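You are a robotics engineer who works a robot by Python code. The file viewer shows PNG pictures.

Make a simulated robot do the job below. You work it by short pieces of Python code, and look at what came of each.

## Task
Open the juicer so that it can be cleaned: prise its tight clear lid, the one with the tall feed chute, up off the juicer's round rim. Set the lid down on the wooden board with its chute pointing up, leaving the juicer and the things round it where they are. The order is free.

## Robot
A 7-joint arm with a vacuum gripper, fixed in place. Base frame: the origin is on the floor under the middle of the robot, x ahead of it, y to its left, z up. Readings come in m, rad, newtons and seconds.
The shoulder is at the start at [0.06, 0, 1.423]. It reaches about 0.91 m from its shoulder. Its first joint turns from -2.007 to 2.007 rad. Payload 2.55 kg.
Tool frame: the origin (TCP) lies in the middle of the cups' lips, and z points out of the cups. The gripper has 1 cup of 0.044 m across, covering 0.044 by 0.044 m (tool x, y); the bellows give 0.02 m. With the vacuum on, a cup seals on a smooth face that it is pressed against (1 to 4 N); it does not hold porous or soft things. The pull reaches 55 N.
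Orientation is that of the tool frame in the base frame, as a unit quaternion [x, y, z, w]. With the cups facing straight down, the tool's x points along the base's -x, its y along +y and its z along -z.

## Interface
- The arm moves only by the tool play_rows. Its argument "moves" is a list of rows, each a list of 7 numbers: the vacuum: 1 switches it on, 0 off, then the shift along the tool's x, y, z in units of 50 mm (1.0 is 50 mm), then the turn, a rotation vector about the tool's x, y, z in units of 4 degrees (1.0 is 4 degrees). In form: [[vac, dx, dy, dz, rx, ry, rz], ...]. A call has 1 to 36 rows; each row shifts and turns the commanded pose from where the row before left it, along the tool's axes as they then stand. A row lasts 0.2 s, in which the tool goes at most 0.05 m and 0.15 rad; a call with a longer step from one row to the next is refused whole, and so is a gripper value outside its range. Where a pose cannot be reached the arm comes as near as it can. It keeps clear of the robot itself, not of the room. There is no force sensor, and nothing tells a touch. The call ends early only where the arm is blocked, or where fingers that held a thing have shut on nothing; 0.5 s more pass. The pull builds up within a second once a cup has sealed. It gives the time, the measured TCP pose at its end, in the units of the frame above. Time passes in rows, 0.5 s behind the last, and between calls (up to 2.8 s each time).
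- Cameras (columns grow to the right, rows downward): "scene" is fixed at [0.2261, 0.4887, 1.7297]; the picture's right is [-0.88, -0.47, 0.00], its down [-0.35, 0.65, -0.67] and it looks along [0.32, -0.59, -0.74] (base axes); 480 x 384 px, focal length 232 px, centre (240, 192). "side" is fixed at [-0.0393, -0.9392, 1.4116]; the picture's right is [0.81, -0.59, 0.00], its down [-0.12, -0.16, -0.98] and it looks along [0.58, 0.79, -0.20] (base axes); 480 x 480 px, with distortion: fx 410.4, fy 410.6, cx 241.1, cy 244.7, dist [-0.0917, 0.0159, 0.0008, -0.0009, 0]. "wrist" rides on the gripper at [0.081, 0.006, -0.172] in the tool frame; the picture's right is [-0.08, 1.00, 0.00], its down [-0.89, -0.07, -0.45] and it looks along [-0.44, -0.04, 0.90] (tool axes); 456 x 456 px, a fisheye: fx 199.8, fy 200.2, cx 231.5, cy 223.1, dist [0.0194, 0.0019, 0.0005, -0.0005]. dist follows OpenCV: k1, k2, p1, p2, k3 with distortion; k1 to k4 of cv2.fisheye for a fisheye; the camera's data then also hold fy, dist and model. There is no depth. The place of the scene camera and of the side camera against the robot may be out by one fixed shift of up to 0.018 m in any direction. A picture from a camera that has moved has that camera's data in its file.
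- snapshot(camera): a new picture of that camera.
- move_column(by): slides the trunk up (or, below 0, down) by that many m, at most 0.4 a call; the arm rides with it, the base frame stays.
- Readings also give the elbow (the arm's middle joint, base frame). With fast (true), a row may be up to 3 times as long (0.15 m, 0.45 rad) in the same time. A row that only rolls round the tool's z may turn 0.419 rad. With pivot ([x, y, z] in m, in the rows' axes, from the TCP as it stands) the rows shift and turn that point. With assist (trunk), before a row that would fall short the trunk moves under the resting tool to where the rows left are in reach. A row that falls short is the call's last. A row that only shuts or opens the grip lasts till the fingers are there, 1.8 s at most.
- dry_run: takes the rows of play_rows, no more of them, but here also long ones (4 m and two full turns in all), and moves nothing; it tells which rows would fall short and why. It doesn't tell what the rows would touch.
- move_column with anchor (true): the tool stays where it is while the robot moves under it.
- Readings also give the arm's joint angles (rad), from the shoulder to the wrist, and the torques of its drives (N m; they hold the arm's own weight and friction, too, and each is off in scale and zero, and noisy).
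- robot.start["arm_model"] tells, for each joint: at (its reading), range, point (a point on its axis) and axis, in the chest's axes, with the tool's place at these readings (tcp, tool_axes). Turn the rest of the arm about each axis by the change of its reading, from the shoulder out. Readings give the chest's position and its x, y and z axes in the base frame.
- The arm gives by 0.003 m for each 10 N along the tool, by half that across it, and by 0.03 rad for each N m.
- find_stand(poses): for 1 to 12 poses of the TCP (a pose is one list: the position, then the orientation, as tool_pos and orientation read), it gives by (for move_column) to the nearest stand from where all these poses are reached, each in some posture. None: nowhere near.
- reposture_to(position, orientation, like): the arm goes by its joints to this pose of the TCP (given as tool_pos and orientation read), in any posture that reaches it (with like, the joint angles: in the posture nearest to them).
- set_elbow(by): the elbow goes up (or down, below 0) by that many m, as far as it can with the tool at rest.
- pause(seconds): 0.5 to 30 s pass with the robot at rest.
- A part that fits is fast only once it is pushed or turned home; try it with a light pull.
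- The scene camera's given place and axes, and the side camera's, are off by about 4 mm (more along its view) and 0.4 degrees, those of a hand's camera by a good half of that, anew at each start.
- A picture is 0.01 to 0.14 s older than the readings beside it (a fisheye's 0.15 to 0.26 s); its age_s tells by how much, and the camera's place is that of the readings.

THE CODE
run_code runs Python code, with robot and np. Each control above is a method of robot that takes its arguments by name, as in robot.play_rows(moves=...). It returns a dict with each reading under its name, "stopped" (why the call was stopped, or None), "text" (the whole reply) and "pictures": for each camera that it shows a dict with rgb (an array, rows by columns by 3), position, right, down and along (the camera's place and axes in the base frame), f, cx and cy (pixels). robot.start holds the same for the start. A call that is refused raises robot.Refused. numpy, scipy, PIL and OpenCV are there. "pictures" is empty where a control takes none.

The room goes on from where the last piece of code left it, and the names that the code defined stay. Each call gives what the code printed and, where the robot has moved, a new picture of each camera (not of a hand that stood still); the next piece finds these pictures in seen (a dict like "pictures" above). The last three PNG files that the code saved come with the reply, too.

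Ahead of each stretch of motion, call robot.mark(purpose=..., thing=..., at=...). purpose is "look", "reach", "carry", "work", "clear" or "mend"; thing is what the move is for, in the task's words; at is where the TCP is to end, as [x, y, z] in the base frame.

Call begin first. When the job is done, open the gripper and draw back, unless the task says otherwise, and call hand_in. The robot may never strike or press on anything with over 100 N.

Request:
begin()

```text
The code runs in /workdir/runs/start0.
time: 0.0
tool_pos: [0.0949, -0.3113, 1.3111]
orientation: [-0.001, 1.0, 0.0, 0.0]
joint angles: [1.457, 0.042, -0.091, 2.238, 0.0, 0.953, -1.457]
joint torques: [0.08, -7.14, -6.37, -4.21, 0.0, 0.0, 0.07]
elbow: [0.0633, -0.0358, 1.7377]
trunk travel left (down, up): [-0.975, 0.015]
chest position: [-0.0005, 0.0009, 1.4225]
chest axes: [[1.0, 0.0004, 0.0006], [-0.0004, 1.0, -0.0002], [-0.0006, 0.0002, 1.0]]
at 0 s; pictures: scene, wrist, side
```

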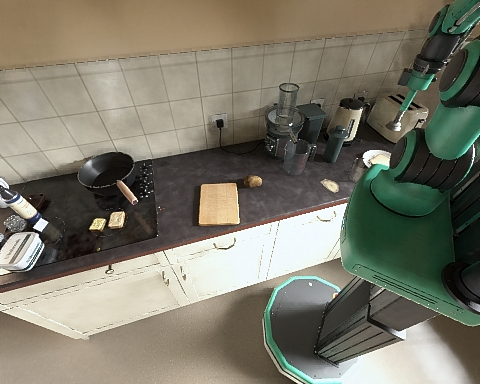

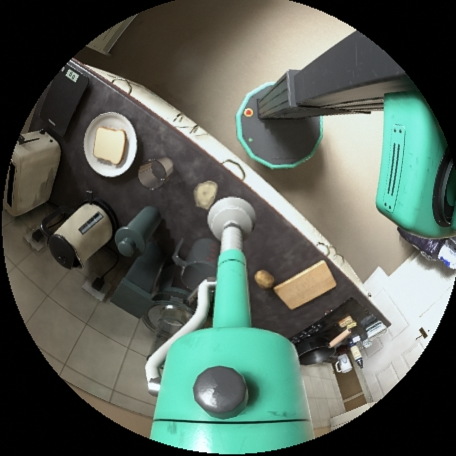

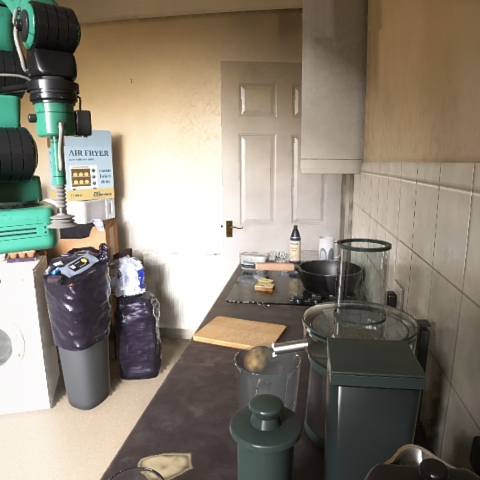

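```python
from PIL import Image
import cv2
S=robot.start
print(S.keys())
print(S['text'])
print(S['arm_model'])
for k,p in S['pictures'].items():
    print(k,{a:b for a,b in p.items() if a!='rgb'})
def crop(p,box,sc,name):
    im=Image.fromarray(p['rgb']).crop(box)
    im=im.resize((int(im.width*sc),int(im.height*sc)),Image.BICUBIC); im.save(name)
crop(S['pictures']['scene'],(180,60,400,240),5,'a.png')
crop(S['pictures']['side'],(180,210,480,480),4,'b.png')
crop(S['pictures']['wrist'],(80,160,350,400),4,'c.png')
```

```text
dict_keys(['stopped', 'text', 'time', 'tool_pos', 'orientation', 'joint angles', 'joint torques', 'elbow', 'trunk travel left (down, up)', 'chest position', 'chest axes', 'pictures', 'arm_model'])
time: 0.0
tool_pos: [0.0949, -0.3113, 1.3111]
orientation: [-0.001, 1.0, 0.0, 0.0]
joint angles: [1.457, 0.042, -0.091, 2.238, 0.0, 0.953, -1.457]
joint torques: [0.08, -7.14, -6.37, -4.21, 0.0, 0.0, 0.07]
elbow: [0.0633, -0.0358, 1.7377]
trunk travel left (down, up): [-0.975, 0.015]
chest position: [-0.0005, 0.0009, 1.4225]
chest axes: [[1.0, 0.0004, 0.0006], [-0.0004, 1.0, -0.0002], [-0.0006, 0.0002, 1.0]]
{'at': [1.45735, 0.04206, -0.09023, 2.23751, -0.00017, 0.95208, -1.4577], 'range': [[-1.95477, 1.95477], [-0.31416, 2.70526], [-0.45379, 1.65806], [0.03491, 2.56563], [-2.86234, 2.86234], [-2.00713, 0.95993], [-3.00197, 3.00197]], 'point': [[0.0608, -0.0002, -0.0998], [0.0609, -0.0003, 0.0002], [0.0617, -0.0069, 0.1569], [0.065, -0.0349, 0.3153], [0.0766, -0.1374, 0.2857], [0.0964, -0.3114, 0.161], [0.0964, -0.3114, 0.091]], 'axis': [[-0.0006, 0.0002, -1.0], [0.9936, 0.1132, -0.0006], [0.9936, 0.1132, -0.0006], [0.9936, 0.1132, -0.0006], [0.0919, -0.8093, -0.5802], [0.9936, 0.1133, -0.0007], [-0.0007, 0.0002, -1.0]], 'slides': [False, False, False, False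, False, False, False], 'tcp': [0.0962, -0.3114, -0.112], 'tool_axes': [[-1.0, -0.0004, 0.0007], [-0.0004, 1.0, 0.0002], [-0.0007, 0.0002, -1.0]]}
scene {'position': array([0.2261, 0.4887, 1.7297]), 'right': array([-0.8805, -0.4741,  0.    ]), 'down': array([-0.3514,  0.6525, -0.6714]), 'along': array([ 0.3183, -0.5911, -0.7411]), 'f': 231.8, 'cx': 240.0, 'cy': 192.0, 'age_s': 0.033}
wrist {'position': array([ 0.0134, -0.3045,  1.4812]), 'right': array([ 7.72e-02,  9.97e-01, -6.00e-04]), 'down': array([ 0.8927, -0.0689,  0.4454]), 'along': array([ 0.444 , -0.0348, -0.8954]), 'f': 199.8, 'cx': 231.5, 'cy': 223.1, 'fy': 200.2, 'dist': array([ 0.0194,  0.0019,  0.0005, -0.0005]), 'model': 'fisheye', 'age_s': 0.195}
side {'position': array([-0.0393, -0.9392,  1.4116]), 'right': array([ 0.8061, -0.5918,  0.    ]), 'down': array([-0.1154, -0.1572, -0.9808]), 'along': array([ 0.5804,  0.7906, -0.195 ]), 'f': 410.4, 'cx': 241.1, 'cy': 244.7, 'fy': 410.6, 'dist': array([-0.0917,  0.0159,  0.0008, -0.0009,  0.    ]), 'model': 'radial', 'age_s': 0.029}
at 0 s; pictures: a.png, b.png, c.png
```

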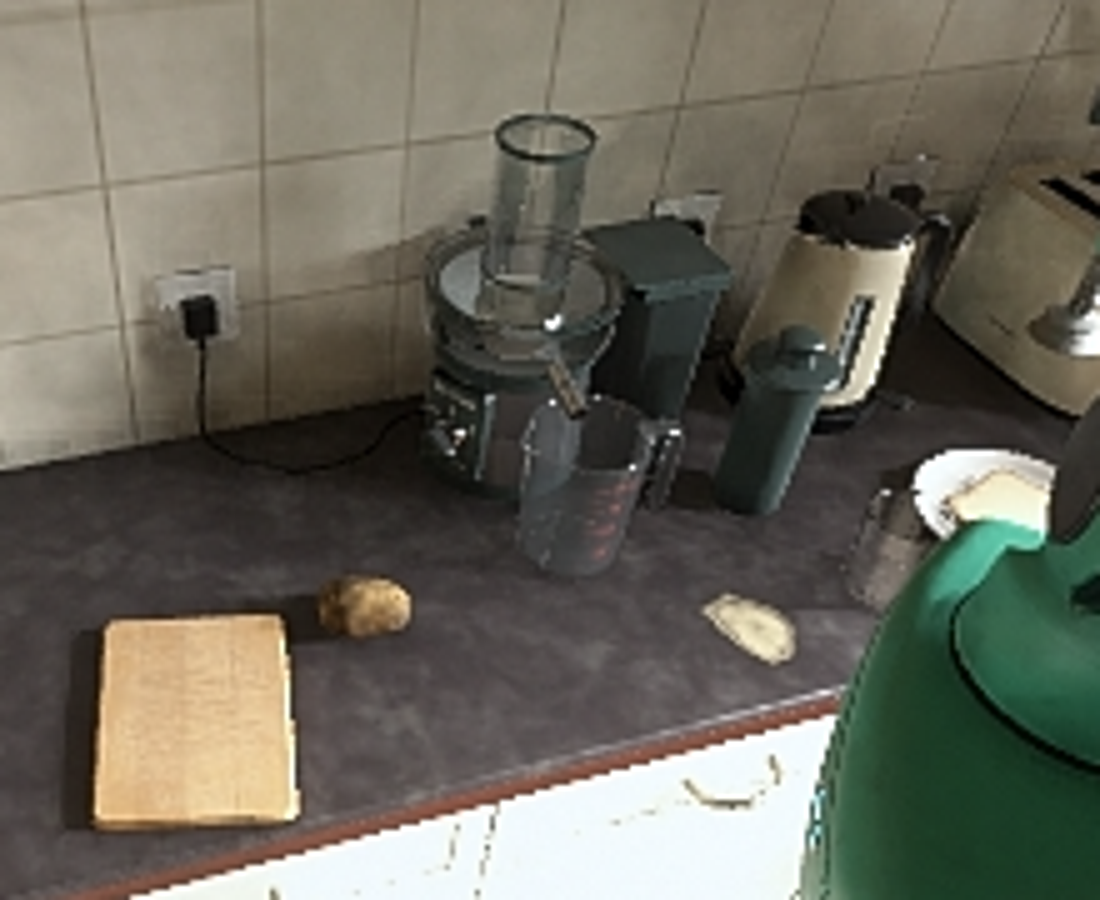

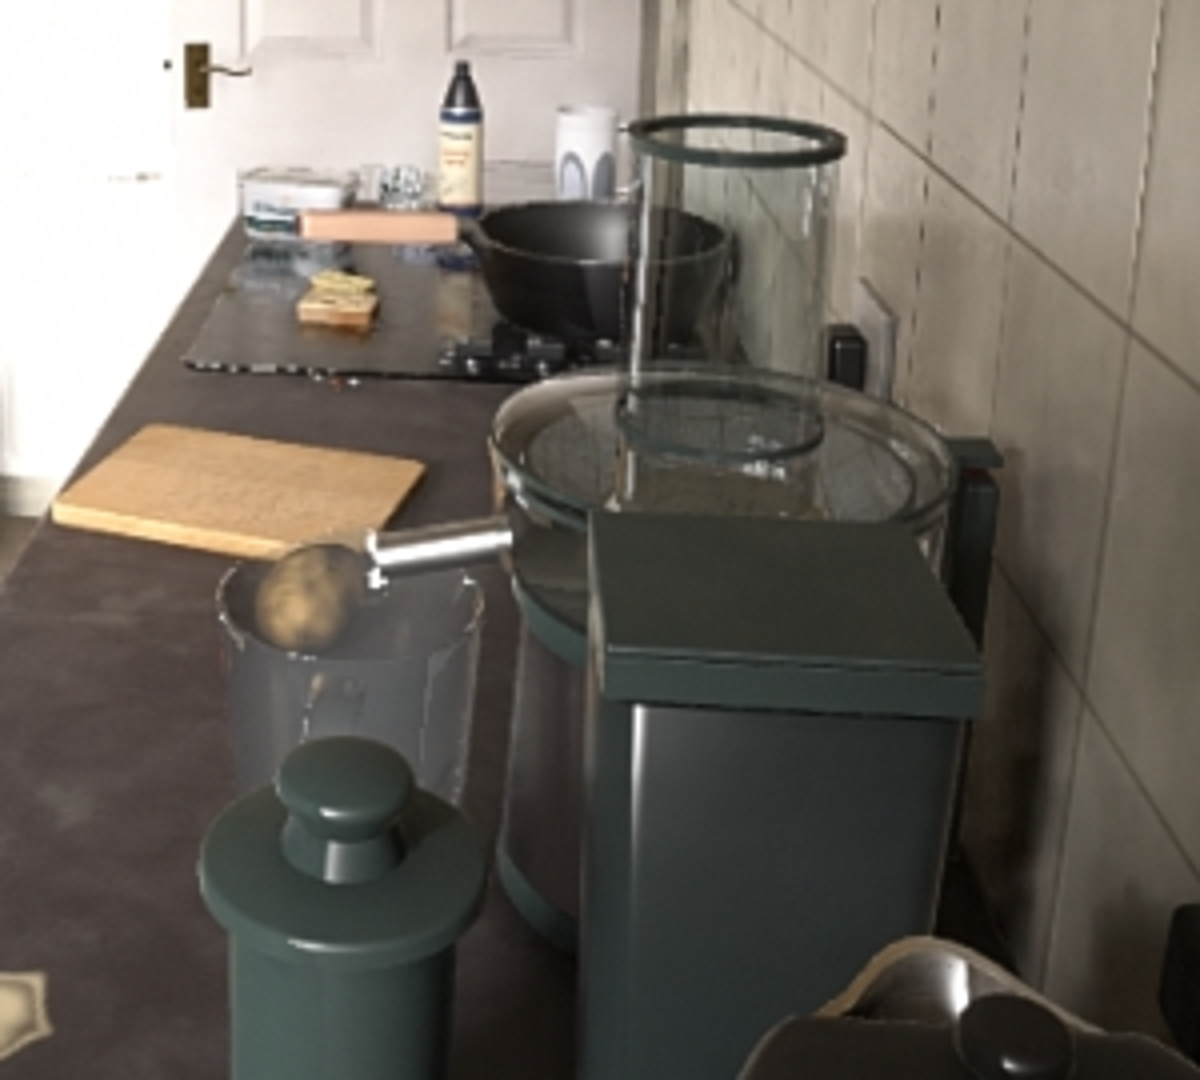

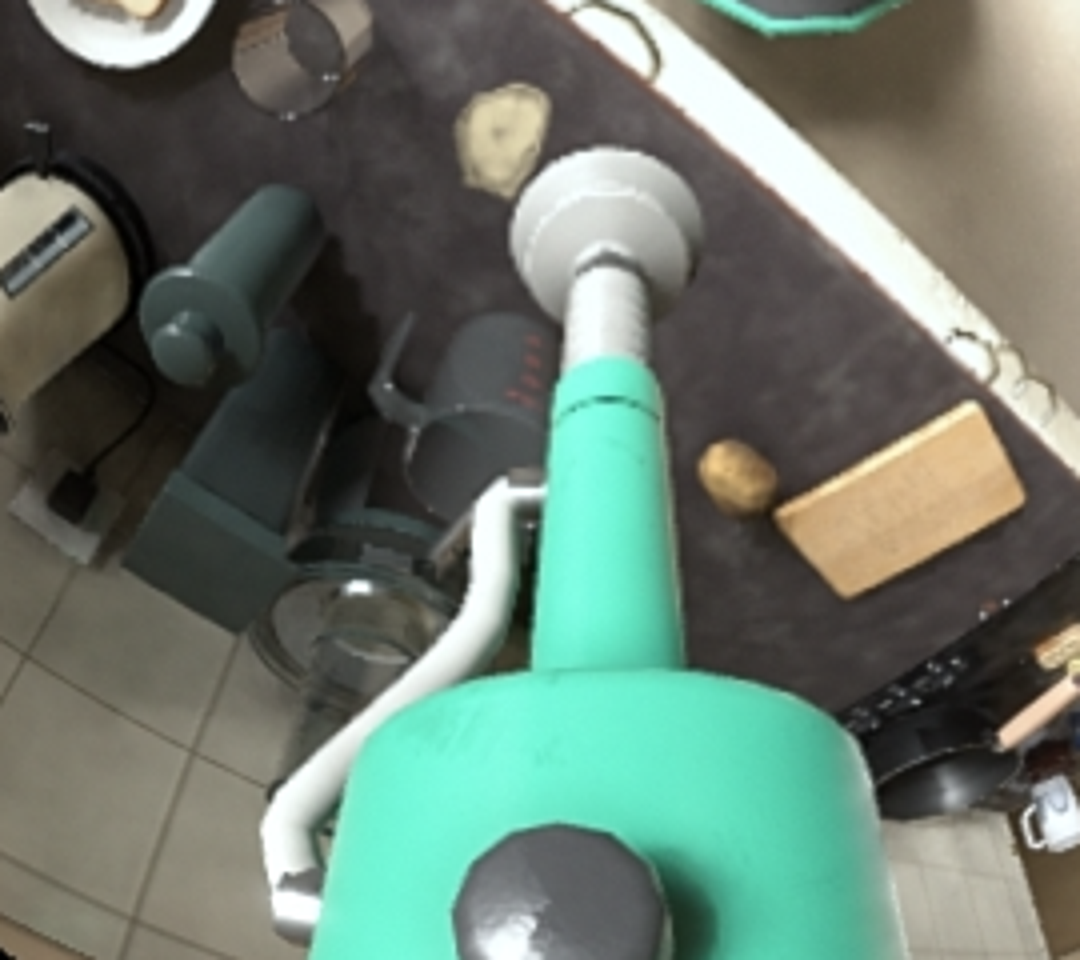

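```python
from scipy.spatial.transform import Rotation as R
from scipy.optimize import least_squares
from PIL import ImageDraw
def KD(p):
    K=np.array([[p['f'],0,p['cx']],[0,p.get('fy',p['f']),p['cy']],[0,0,1.]])
    return K
def Rc(p):
    M=np.array([p['right'],p['down'],p['along']],float)
    u,s,v=np.linalg.svd(M); return u@v
def proj(p,X):
    X=np.atleast_2d(np.array(X,float)); c=(X-p['position'])@Rc(p).T
    K=KD(p); m=p.get('model')
    if m=='fisheye':
        r=np.hypot(c[:,0],c[:,1]); th=np.arctan2(r,c[:,2]); d=p['dist']
        td=th*(1+d[0]*th**2+d[1]*th**4+d[2]*th**6+d[3]*th**8)
        x=c[:,0]/np.maximum(r,1e-9)*td; y=c[:,1]/np.maximum(r,1e-9)*td
    else:
        x=c[:,0]/c[:,2]; y=c[:,1]/c[:,2]
        if m=='radial':
            k1,k2,p1,p2,k3=p['dist']; r2=x*x+y*y; g=1+k1*r2+k2*r2**2+k3*r2**3
            x,y=x*g+2*p1*x*y+p2*(r2+2*x*x), y*g+p1*(r2+2*y*y)+2*p2*x*y
    return np.stack([K[0,0]*x+K[0,2],K[1,1]*y+K[1,2]],1)
def ray(p,uv):
    K=KD(p); m=p.get('model'); x=(uv[0]-K[0,2])/K[0,0]; y=(uv[1]-K[1,2])/K[1,1]
    if m=='fisheye':
        td=np.hypot(x,y); th=td; d=p['dist']
        for _ in range(20): th=td/(1+d[0]*th**2+d[1]*th**4+d[2]*th**6+d[3]*th**8)
        v=np.array([x/td*np.sin(th),y/td*np.sin(th),np.cos(th)])
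    elif m=='radial':
        q=cv2.undistortPoints(np.array([[uv]],float),K,np.array(p['dist'],float))[0,0]; v=np.array([q[0],q[1],1])
    else: v=np.array([x,y,1.])
    v=Rc(p).T@v; return np.array(p['position'],float),v/np.linalg.norm(v)
def tri(obs):
    A=np.zeros((3,3));b=np.zeros(3)
    for p,uv in obs:
        o,v=ray(p,uv); M=np.eye(3)-np.outer(v,v); A+=M;b+=M@o
    X=np.linalg.solve(A,b)
    return X,[np.round(proj(p,X)[0]-uv,1) for p,uv in obs]
def onz(p,uv,z):
    o,v=ray(p,uv); return o+v*(z-o[2])/v[2]
P0=S['pictures']; sc,sd,wr=P0['scene'],P0['side'],P0['wrist']
A=lambda x,y:(180+x/5-.5,60+y/5-.5)
B=lambda x,y:(180+x/4-.5,210+y/4-.5)
C=lambda x,y:(80+x/4-.5,160+y/4-.5)
print('chute top',tri([(sc,A(546,136)),(sd,B(738,139))]))
print('chute base',tri([(sc,A(525,272)),(sd,B(720,421))]))
print('pusher knob',tri([(sc,A(802,338)),(sd,B(345,770)),(wr,C(182,352))]))
print('potato',tri([(sc,A(365,606)),(sd,B(305,600)),(wr,C(738,478))]))
print('b1',tri([(sc,A(108,622)),(sd,B(424,463)),(wr,C(846,598))]))
print('b2',tri([(sc,A(96,820)),(sd,B(150,425)),(wr,C(1026,499))]))
print('b3',tri([(sc,A(298,815)),(sd,B(54,503)),(wr,C(977,404))]))
print('b4',tri([(sc,A(281,617)),(wr,C(776,518))]))
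print('spout',tri([(sc,A(577,410)),(sd,B(372,555))]))
crop(sd,(290,225,440,375),8,'a.png')
crop(sc,(255,75,335,165),12,'b.png')
crop(wr,(120,270,220,370),10,'c.png')
```

```text
chute top (array([ 0.52510376, -0.52143686,  1.28111232]), [array([0.1, 0.6]), array([ 0.7, -1.2])])
chute base (array([ 0.52531276, -0.52007918,  1.1535766 ]), [array([0. , 0.1]), array([ 0.1, -0.1])])
pusher knob (array([ 0.2570007 , -0.58764676,  1.11534955]), [array([1.8, 1.6]), array([-0.2,  3.2]), array([-0. ,  5.6])])
potato (array([ 0.53298878, -0.22372642,  0.94268629]), [array([1.7, 2. ]), array([0.9, 1.2]), array([0.3, 3.5])])
b1 (array([ 0.74356104, -0.09580937,  0.93529891]), [array([1.3, 1.8]), array([-0. ,  1.7]), array([0.2, 3.1])])
b2 (array([0.62361086, 0.09401181, 0.93390553]), [array([1.5, 2. ]), array([-0.3,  1.6]), array([0.1, 3.3])])
b3 (array([0.48375441, 0.00726516, 0.93241522]), [array([1.2, 1.1]), array([-1.3,  2.5]), array([0.3, 3.7])])
b4 (array([ 0.60700801, -0.18573869,  0.92454503]), [array([1.1, 2.2]), array([-0.8,  2.8])])
spout (array([ 0.42102976, -0.41773426,  1.08648675]), [array([0.8, 1.3]), array([ 2.9, -2.6])])
at 0 s; pictures: a.png, b.png, c.png
```

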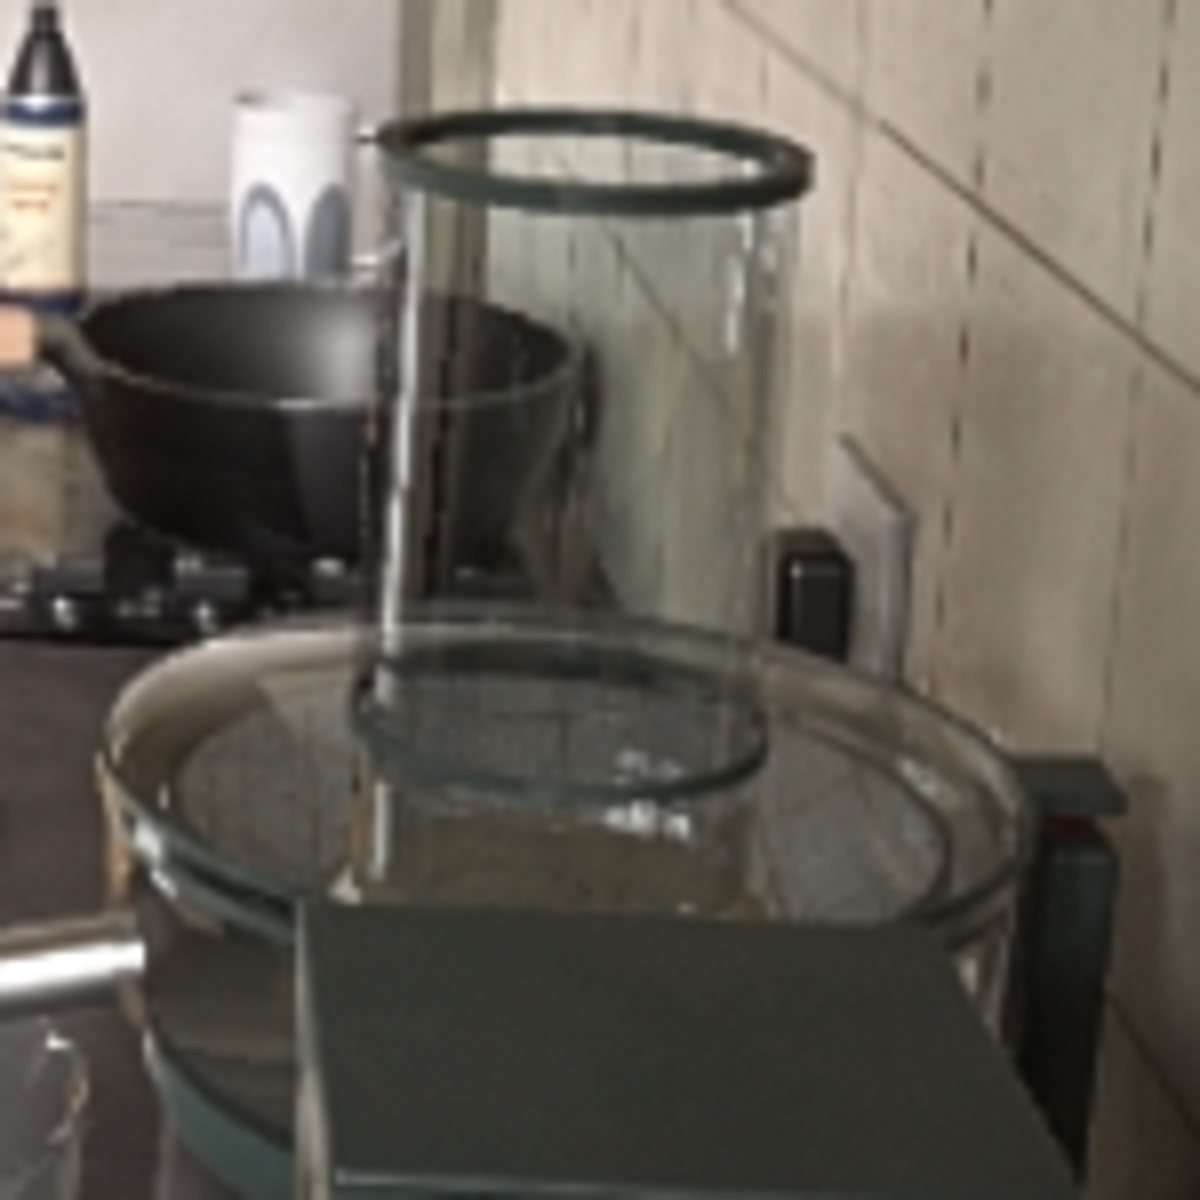

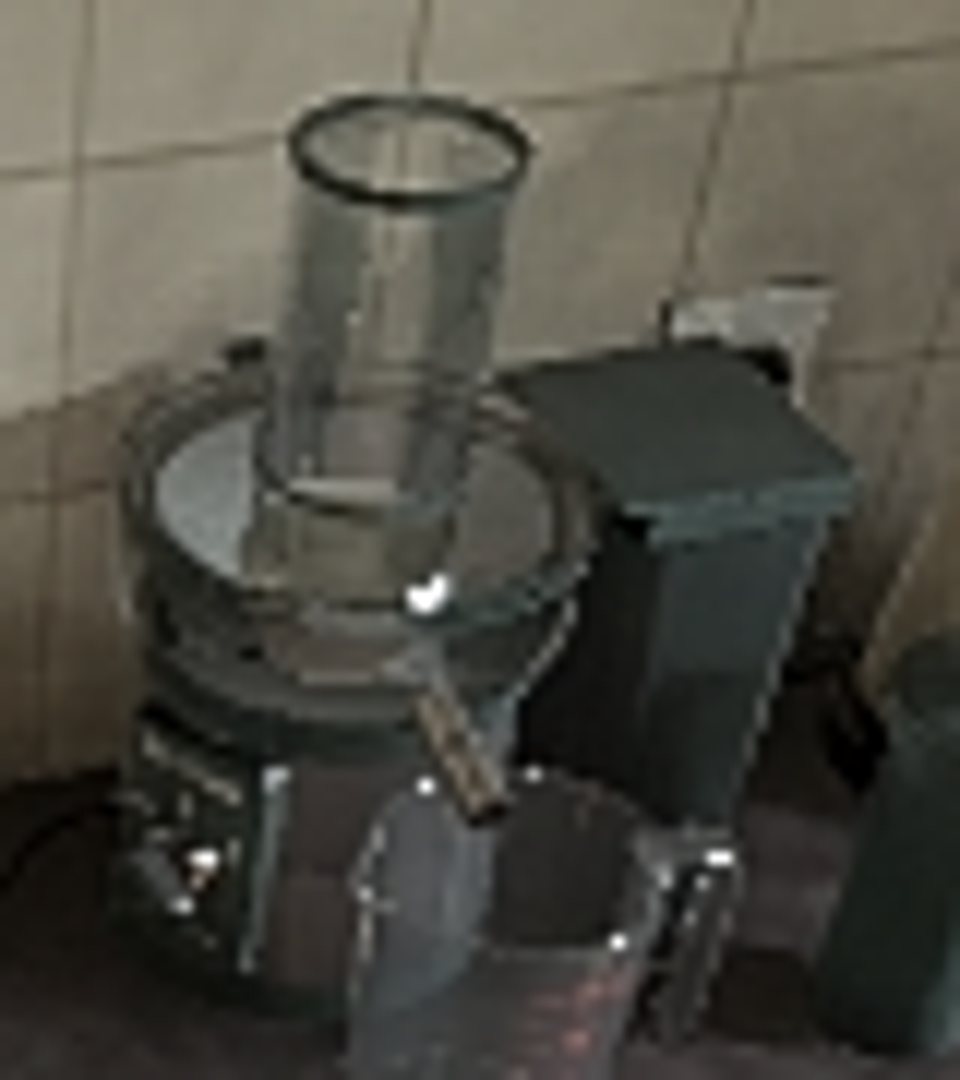

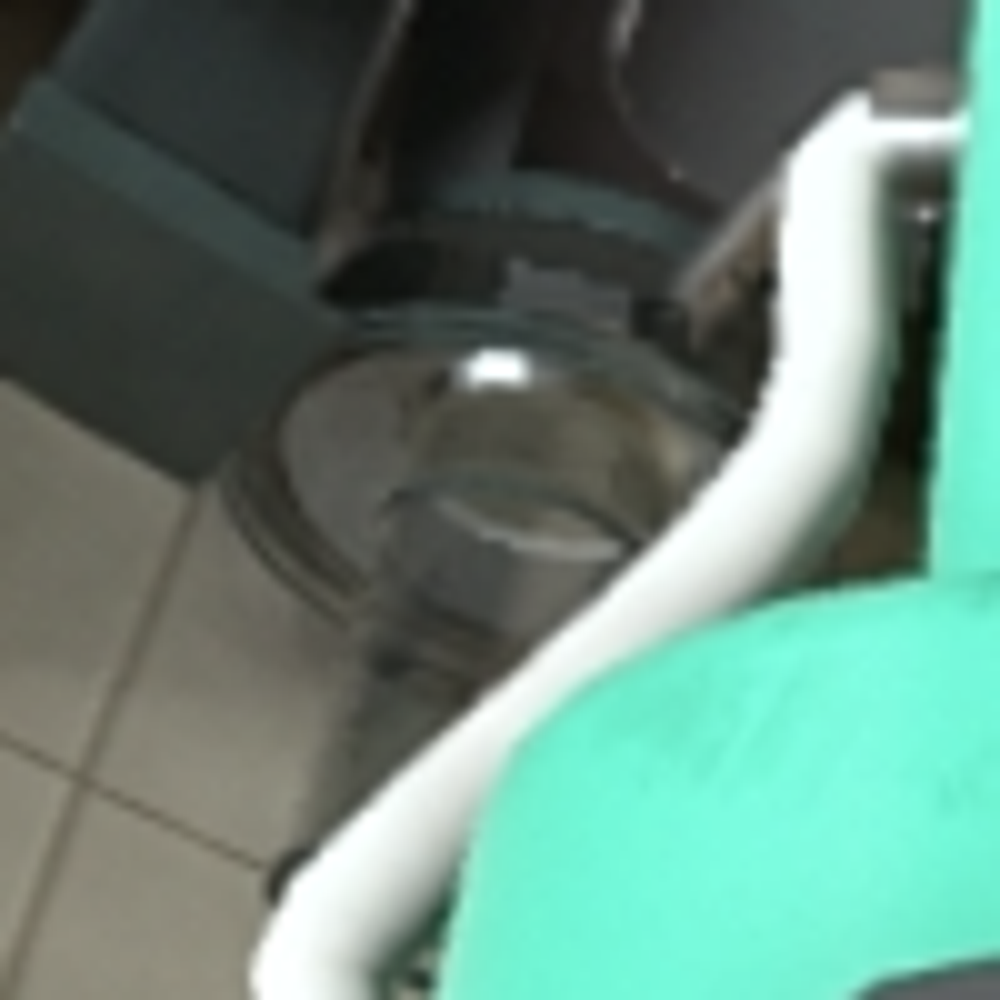

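```python
def overlay(p,box,s,name,curves=[],pts=[],gamma=1.0):
    a=p['rgb']
    if gamma!=1: a=(255*(a/255.)**gamma).astype(np.uint8)
    im=Image.fromarray(a).crop(box); im=im.resize((int(im.width*s),int(im.height*s)),Image.BICUBIC)
    d=ImageDraw.Draw(im)
    f=lambda X:(proj(p,X)+.5-np.array(box[:2]))*s
    for X,c in curves:
        for q in f(X): d.ellipse([q[0]-1,q[1]-1,q[0]+1,q[1]+1],fill=c)
    for X,c in pts:
        for q in f(X): d.ellipse([q[0]-3,q[1]-3,q[0]+3,q[1]+3],outline=c)
    im.save(name)
def circ(c,r,n=60):
    t=np.linspace(0,2*np.pi,n,endpoint=False); return np.array(c)+r*np.stack([np.cos(t),np.sin(t),0*t],1)
t0=np.array(S['tool_pos'])
ax=[t0+[0,0,h] for h in np.arange(0,0.31,0.05)]
overlay(sd,(0,20,130,250),5,'a.png',[(circ(t0,.022),'red')],[(ax,'red')])
overlay(sc,(370,10,480,145),8,'b.png',[(circ(t0,.022),'red')],[(ax,'red')])
overlay(wr,(130,180,330,456),4,'c.png',[(circ(t0,.022),'red')],[(ax,'red')])
```

```text
at 0 s; pictures: a.png, b.png, c.png
```

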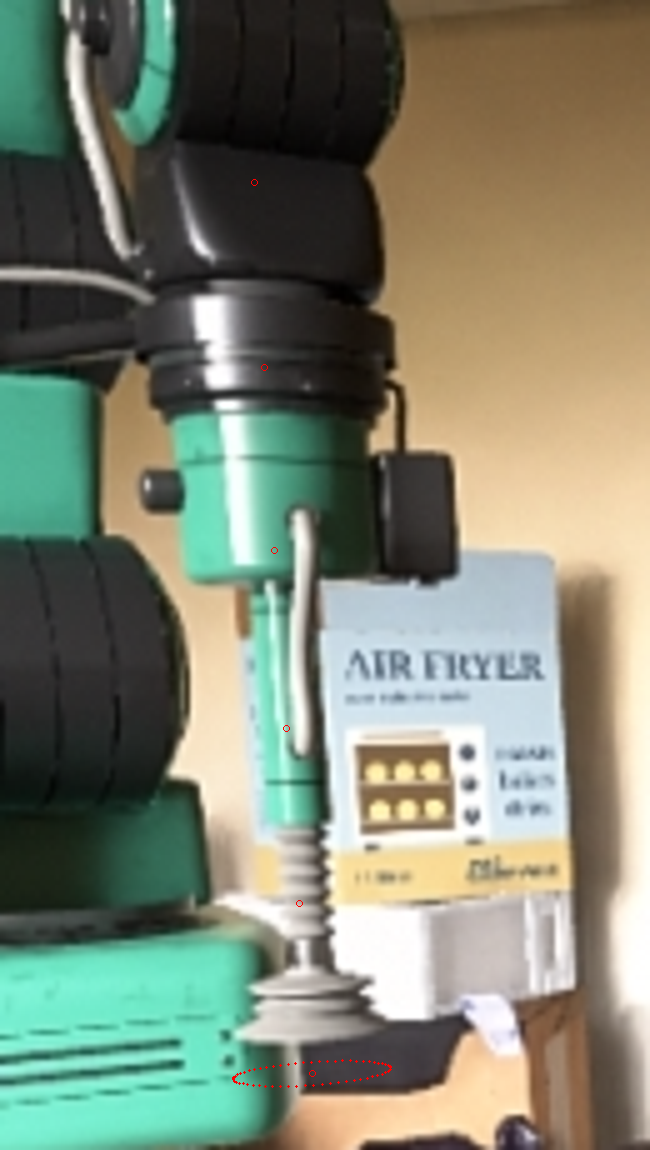

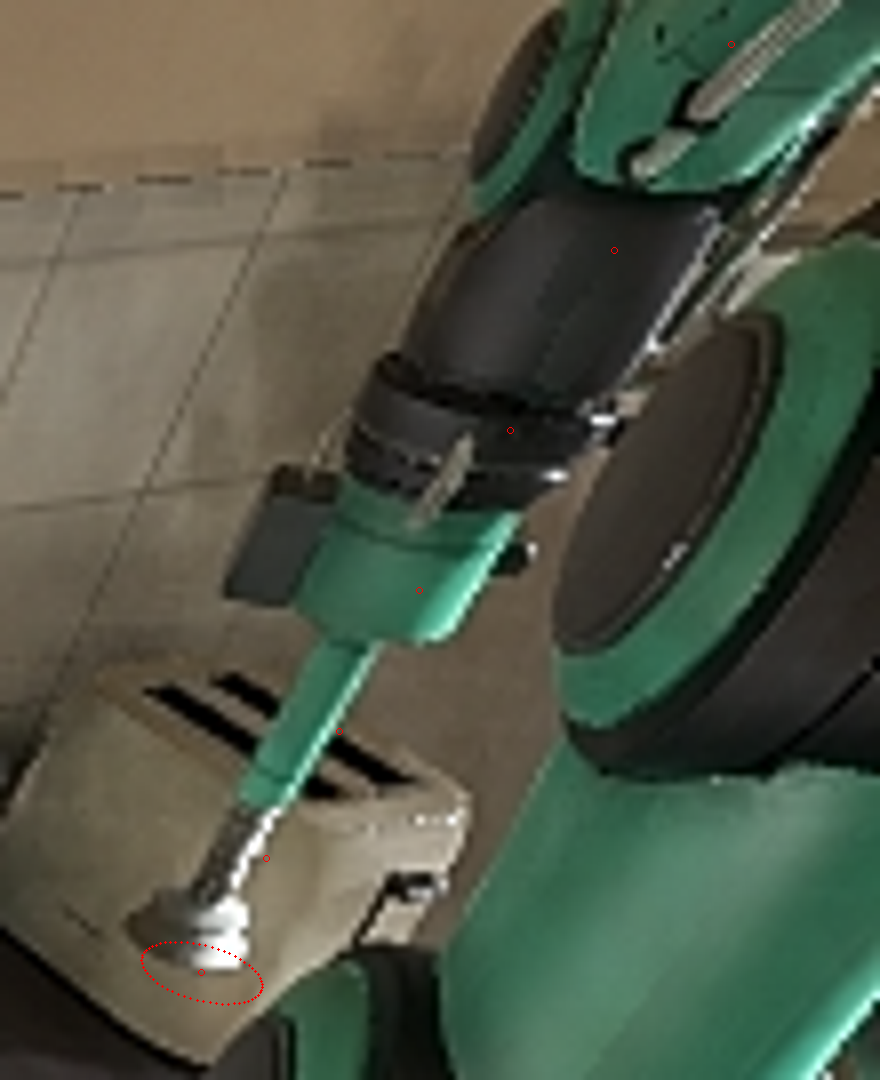

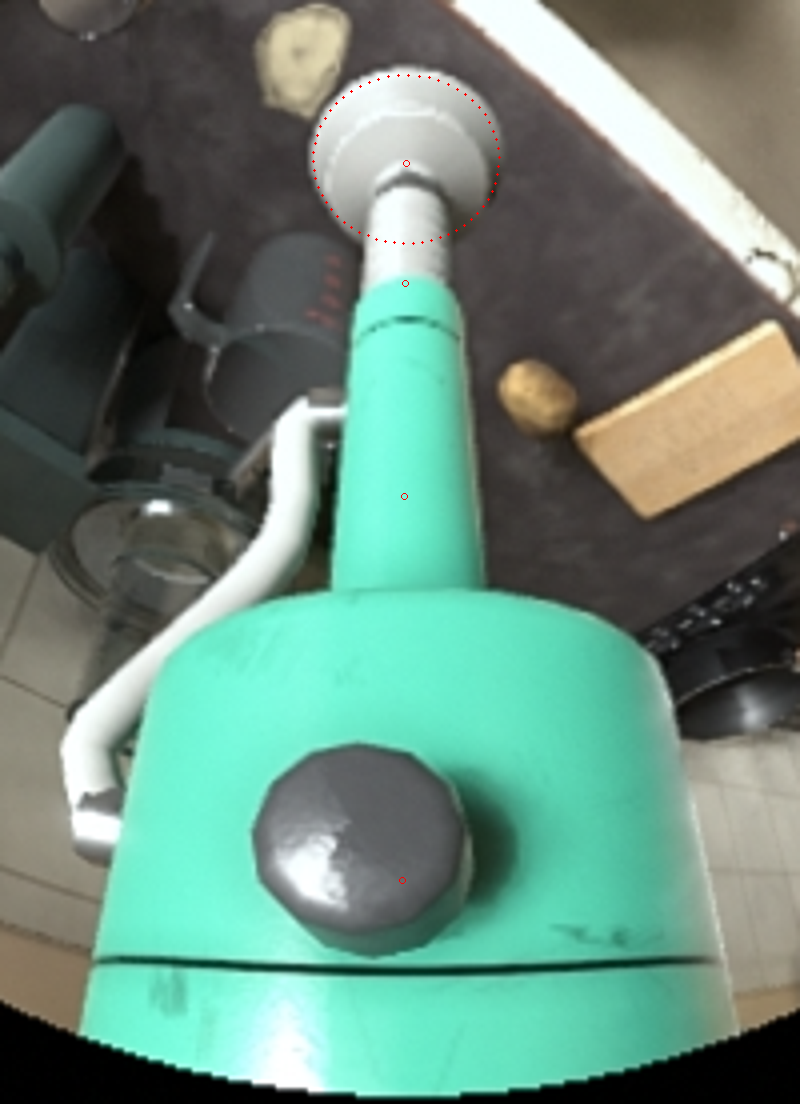

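```python
def adj(p,d,w):
    q=dict(p); q['position']=np.array(p['position'])+d; M=R.from_rotvec(w).as_matrix()
    for k in('right','down','along'): q[k]=M@np.array(p[k])
    return q
def px(box,s): return lambda x,y:(box[0]+x/s-.5,box[1]+y/s-.5)
SA=px((0,20),5); SB=px((370,10),8); SC=px((130,180),4)
print(tri([(sd,SA(312,1031)),(sc,SB(187,940))]),t0)
DA=px((290,225),8); DB=px((255,75),12); DC=px((120,270),10)
feats=[
 {'sc':DB(411,150),'sd':DA(596,160)},
 {'sc':A(802,338),'sd':B(345,770),'wr':C(182,352)},
 {'sc':A(365,606),'sd':B(305,600),'wr':C(738,478)},
 {'sc':A(108,622),'sd':B(424,463),'wr':C(846,598)},
 {'sc':A(96,820),'sd':B(150,425),'wr':C(1026,499)},
 {'sc':A(298,815),'sd':B(54,503),'wr':C(977,404)},
 {'sc':A(281,617),'wr':C(776,518)},
 {'sc':A(752,628),'wr':C(502,138),'sd':(165,466)},
]
def cams(x):
    return {'sc':adj(sc,x[0:3]+x[3:6],x[6:9]),'sd':adj(sd,x[0:3]+x[9:12],x[12:15]),'wr':adj(wr,x[15:18],x[18:21])}
def res(x):
    c=cams(x); r=[x[0:3]/.01,x[3:6]/.003,x[6:9]/.005,x[9:12]/.003,x[12:15]/.005,x[15:18]/.0015,x[18:21]/.003]
    for f in feats:
        obs=[(c[k],np.array(v)) for k,v in f.items()]
        X,_=tri(obs)
        for p,uv in obs: r.append((proj(p,X)[0]-uv)/.7)
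    r.append((proj(c['sd'],t0)[0]-SA(312,1031))/.5)
    r.append((proj(c['sc'],t0)[0]-SB(187,940))/.6)
    r.append((proj(c['wr'],t0)[0]-SC(407,158))/.5)
    r.append([(proj(c['sd'],t0+[0,0,.19])[0,0]-SA(267,365)[0])/.5])
    return np.concatenate(r)
o=least_squares(res,np.zeros(21),x_scale=.003); print(np.round(o.x.reshape(-1,3),4),o.cost)
cc=cams(o.x); X0=o.x
for f in feats: print(tri([(cc[k],np.array(v)) for k,v in f.items()]))
ct=tri([(cc['sc'],DB(411,150)),(cc['sd'],DA(596,160))])[0]
cb=tri([(cc['sc'],A(525,272)),(cc['sd'],DA(559,722))])[0];print(ct,cb)
cv=[(circ(ct,.046),'red'),(circ(cb,.045),'red'),(circ(cb-[0,0,.003],.1),'yellow')]
overlay(cc['sd'],(290,225,440,375),8,'a.png',cv)
overlay(cc['sc'],(255,75,335,165),12,'b.png',cv)
overlay(cc['wr'],(120,270,220,370),10,'c.png',cv,gamma=.7)
```

```text
(array([ 0.1011945 , -0.3080543 ,  1.32346525]), [array([ 3.4, -0.5]), array([1.5, 0.7])]) [ 0.0949 -0.3113  1.3111]
[[-0.0024 -0.0002 -0.0124]
 [-0.0017  0.0005  0.0001]
 [-0.0001  0.0069 -0.005 ]
 [ 0.0015 -0.0005 -0.0012]
 [ 0.0024  0.0043  0.0006]
 [ 0.0007  0.      0.0002]
 [-0.0017 -0.0047 -0.0008]] 13.117252153794693
(array([ 0.51433828, -0.52698236,  1.26577633]), [array([0. , 0.1]), array([ 0.1, -0.1])])
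(array([ 0.25200594, -0.59025493,  1.10688451]), [array([0.3, 0.1]), array([-0.2,  1. ]), array([0.2, 0.9])])
(array([ 0.52770474, -0.2250316 ,  0.93496749]), [array([0.3, 0.4]), array([ 0.9, -0.7]), array([-0. , -0.1])])
(array([ 0.73689447, -0.09786807,  0.92820064]), [array([-0. ,  0.1]), array([-0.1, -0.2]), array([-0.2,  0. ])])
(array([0.61832678, 0.09236311, 0.92669859]), [array([0. , 0.3]), array([-0.3, -0.1]), array([-0.3,  0.3])])
(array([0.47932025, 0.00655385, 0.92470514]), [array([-0.4, -0.4]), array([-1.3,  0.8]), array([-0.2,  0.5])])
(array([ 0.59765174, -0.18425698,  0.92506638]), [array([0. , 0.1]), array([-0. ,  0.1])])
(array([ 0.19708413, -0.3999138 ,  0.91053484]), [array([0.1, 0.1]), array([0. , 0.2]), array([0.2, 0. ])])
[ 0.51433828 -0.52698236  1.26577633] [ 0.51425041 -0.52429771  1.13992796]
at 0 s; pictures: a.png, b.png, c.png
```

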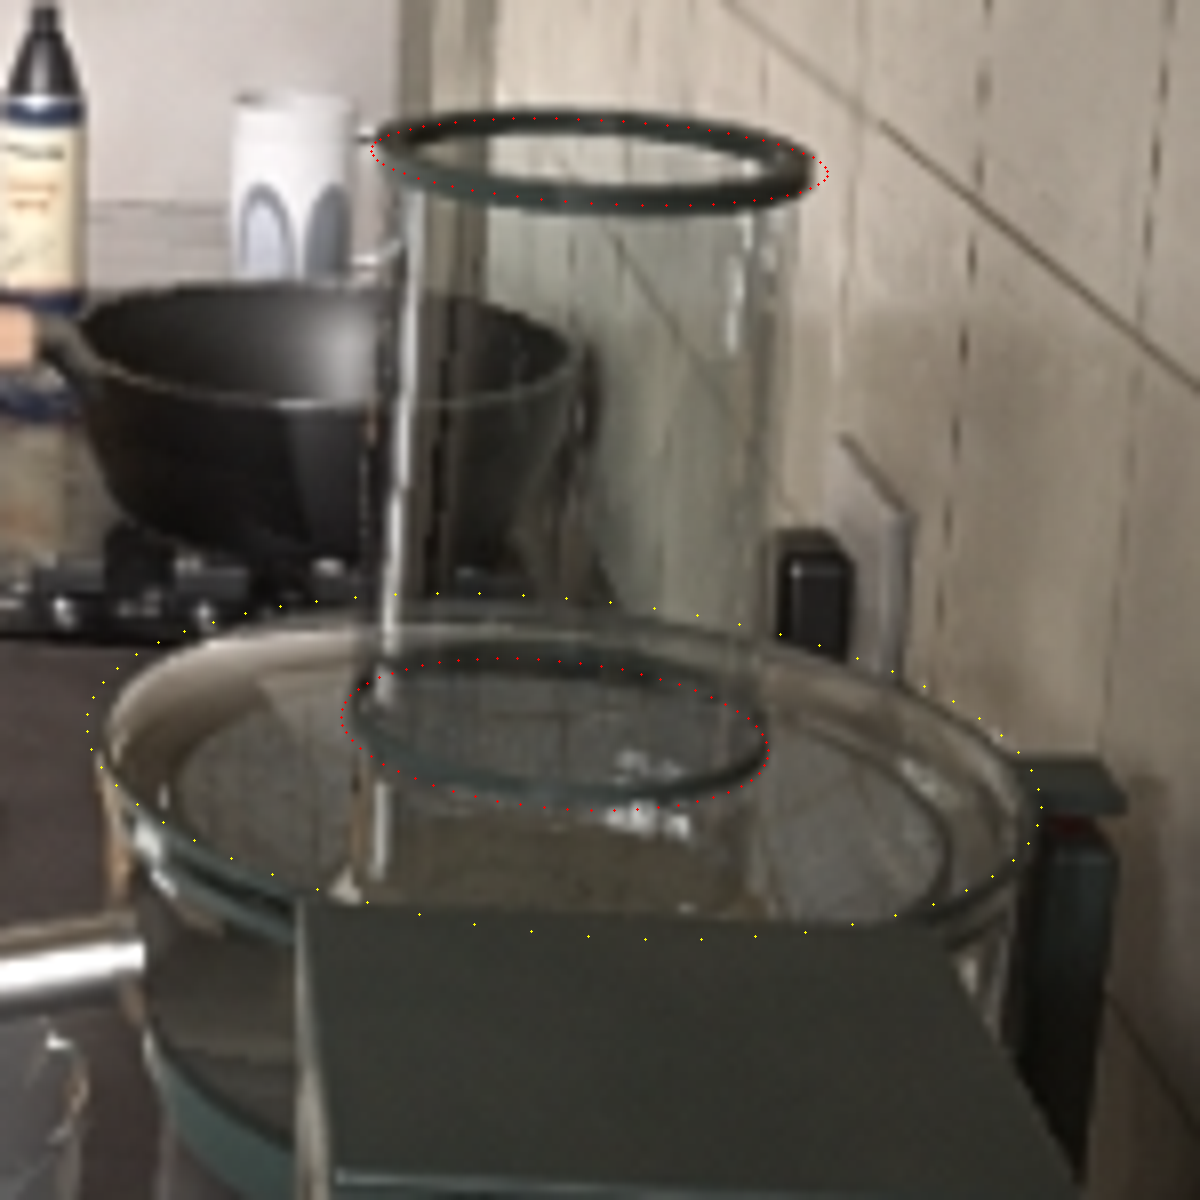

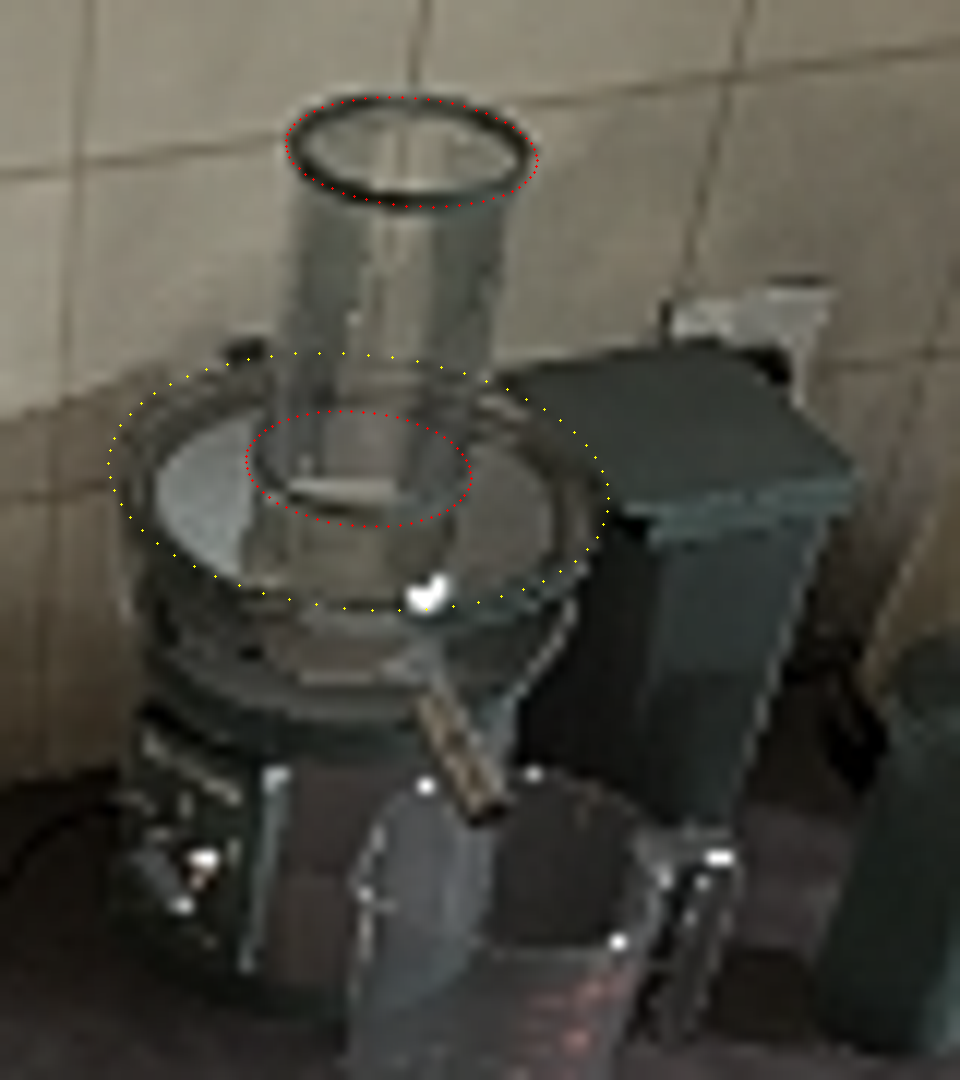

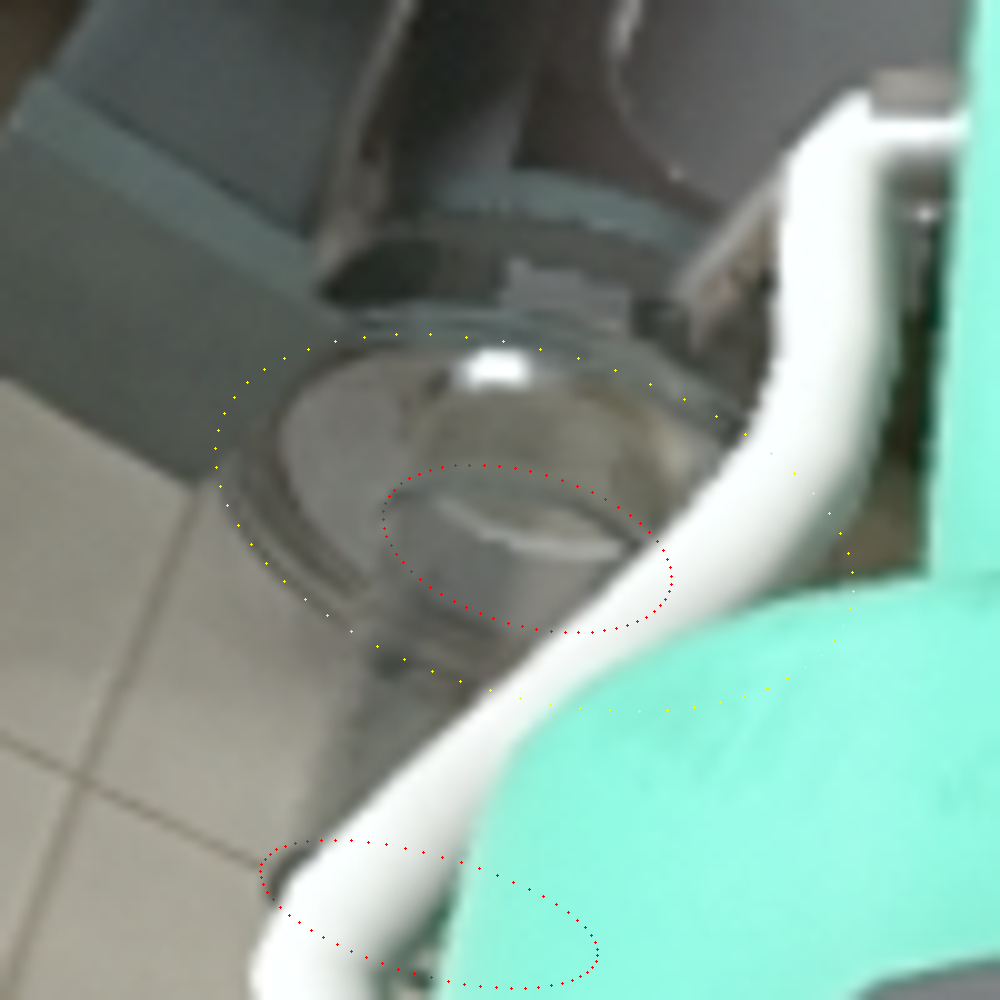

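```python
from scipy.spatial.transform import Slerp
def toolR(phi,tilt=0):
    # phi: direction from chute axis to the cup; tool +y faces the chute; tilt>0 leans the gripper's top away from the chute
    u=np.array([np.cos(phi),np.sin(phi),0]); y=-u; z=np.array([0,0,-1.]); x=np.cross(y,z)
    z2=z*np.cos(tilt)-u*np.sin(tilt); y2=np.cross(z2,x)
    return R.from_matrix(np.stack([x,y2,z2],1))
def rows_from(p,r,poses,vac):
    out=[]; p=np.array(p,float)
    for i,(q,s) in enumerate(poses):
        v=vac[i] if hasattr(vac,'__len__') else vac
        out.append([v,*(r.inv().apply(q-p)/.05),*(np.degrees((r.inv()*s).as_rotvec())/4)]); p,r=np.array(q),s
    return [[float(a) for a in w] for w in out]
def ease(n,a=.25):
    t=(np.arange(n)+.5)/n; v=np.minimum(1,np.minimum(t,1-t)/a); return np.cumsum(v)/v.sum()
def line(p,r,q,s,n,a=.25):
    sl=Slerp([0,1],R.concatenate([r,s])); return [(np.array(p)+(np.array(q)-p)*e,sl(min(e,1))) for e in ease(n,a)]
def pose(d): return np.array(d['tool_pos']),R.from_quat(d['orientation'])
lc=np.array([.5143,-.5255,1.136]); phi=np.radians(137); u=np.array([np.cos(phi),np.sin(phi),0])
Rg=toolR(phi,np.radians(3))
pre=lc+u*.082+[0,0,.055]
p,r=pose(S)
path=line(p,r,pre,Rg,21,.2)
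rows=rows_from(p,r,path,0)
print(np.abs(np.array(rows)).max(0),pre)
print(robot.dry_run(moves=rows)['text'])
bc=np.array([.608,-.046,.926]); Rp=toolR(np.radians(178),np.radians(3))
ps=[[*(lc+u*.072-[0,0,.01]),*Rg.as_quat()],[*(lc+u*.072+[0,0,.10]),*Rg.as_quat()],[*(bc+[-.072,0,.02]),*Rp.as_quat()],[*(bc+[-.11,0,.2]),*Rp.as_quat()]]
print(robot.find_stand(poses=[[float(a) for a in w] for w in ps]))
```

```text
[0.         0.46586776 0.45921689 0.16439221 0.02247346 0.05182709
 1.97919683] [ 0.454329   -0.46957613  1.191     ]
would fall short: row 16, 17, 18 (row 16: joint 6 at its end (1 is at the shoulder); short by 0.02 m and 0.105 rad; no clear posture reaches the last pose from here; it does with the tool turned by [0.0, -0.262, 0.017] rad about the base axes; with assist the robot looks for a place from which the rows are in reach)
{'stopped': None, 'text': 'by: None', 'by': None, 'pictures': {}}
at 0 s; pictures: scene, wrist, side
```

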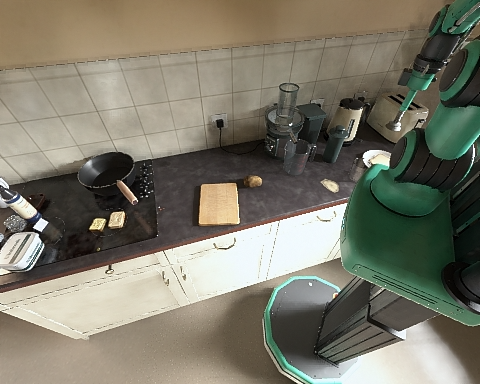

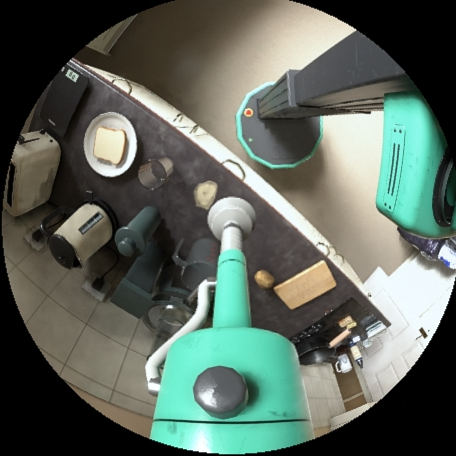

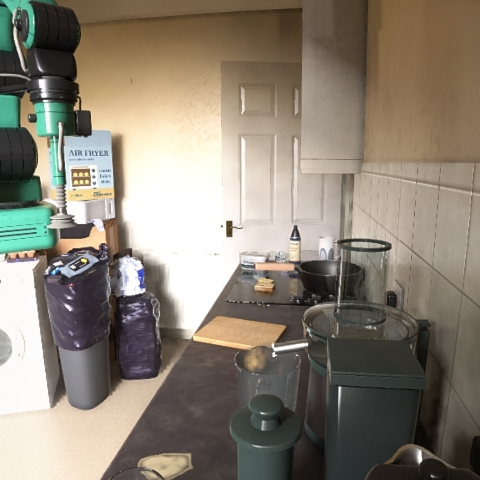

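```python
AM=S['arm_model']; q0=np.array(AM['at']); lim=np.array(AM['range'])
def fk(q,ch=None):
    ch=np.array(S['chest position']) if ch is None else ch
    Ca=np.array(S['chest axes']).T
    p=np.array(AM['tcp']); M=np.array(AM['tool_axes']).T
    for i in range(6,-1,-1):
        a=np.array(AM['axis'][i]); a/=np.linalg.norm(a); c=np.array(AM['point'][i])
        Q=R.from_rotvec(a*(q[i]-q0[i])).as_matrix(); p=c+Q@(p-c); M=Q@M
    return ch+Ca@p,R.from_matrix(Ca@M)
def ik(p,r,qi,ch=None,m=0.01):
    def f(q):
        a,b=fk(q,ch); return np.r_[a-p,.3*(b*r.inv()).as_rotvec()]
    o=least_squares(f,np.clip(qi,lim[:,0]+m+1e-4,lim[:,1]-m-1e-4),bounds=(lim[:,0]+m,lim[:,1]-m)); return o.x,np.linalg.norm(o.fun)
print(fk(q0)[0],t0)
phi=np.arctan2(0.0007-lc[1],0.0604-lc[0]);print(np.degrees(phi)); u=np.array([np.cos(phi),np.sin(phi),0])
qi=np.array([.86,1.1,0,1.,.9,1.4])
for rr,h in[(.072,-.01),(.072,0),(.072,.02),(.072,.04),(.072,.06),(.072,.1),(.085,.05),(.1,.06)]:
    for tl in np.arange(0,16,.5):
        q,e=ik(lc+u*rr+[0,0,h],toolR(phi,np.radians(tl)),qi)
        if e<3e-4: print(rr,h,tl,np.round(q,2)); break
for rr,h in[(.072,.01),(.072,.05),(.072,.15),(.072,.25),(.12,.2)]:
    for tl in np.arange(-4,16,.5):
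        q,e=ik(bc+[-rr,0,h],toolR(np.radians(175),np.radians(tl)),qi)
        if e<3e-4: print('board',rr,h,tl,np.round(q,2)); break
for tl in (6,7,8,9,10):
    Rg=toolR(phi,np.radians(tl)); g=lc+u*.072; pre=g-Rg.apply([0,0,.04])+u*.004
    path=line(p,r,pre,Rg,22,.2)+line(pre,Rg,g,Rg,4)+line(g,Rg,g+[0,0,.05],Rg,5,.01)
    print(tl,robot.dry_run(moves=rows_from(p,r,path,0))['text'])
print('tab',tri([(cc['sc'],DB(245,351)),(cc['sd'],DA(1110,780))]))
```

```text
[ 0.09589176 -0.31048392  1.31062   ] [ 0.0949 -0.3113  1.3111]
130.78104762462635
Traceback (most recent call last):
  File "code6", line 20, in <module>
    q,e=ik(lc+u*rr+[0,0,h],toolR(phi,np.radians(tl)),qi)
        ~~^^^^^^^^^^^^^^^^^^^^^^^^^^^^^^^^^^^^^^^^^^^^^^
  File "code6", line 14, in ik
    o=least_squares(f,np.clip(qi,lim[:,0]+m+1e-4,lim[:,1]-m-1e-4),bounds=(lim[:,0]+m,lim[:,1]-m)); return o.x,np.linalg.norm(o.fun)
                      ~~~~~~~^^^^^^^^^^^^^^^^^^^^^^^^^^^^^^^^^^^^
ValueError: operands could not be broadcast together with shapes (6,) (7,) (7,)
at 0 s; pictures: none, as the robot has not moved
```

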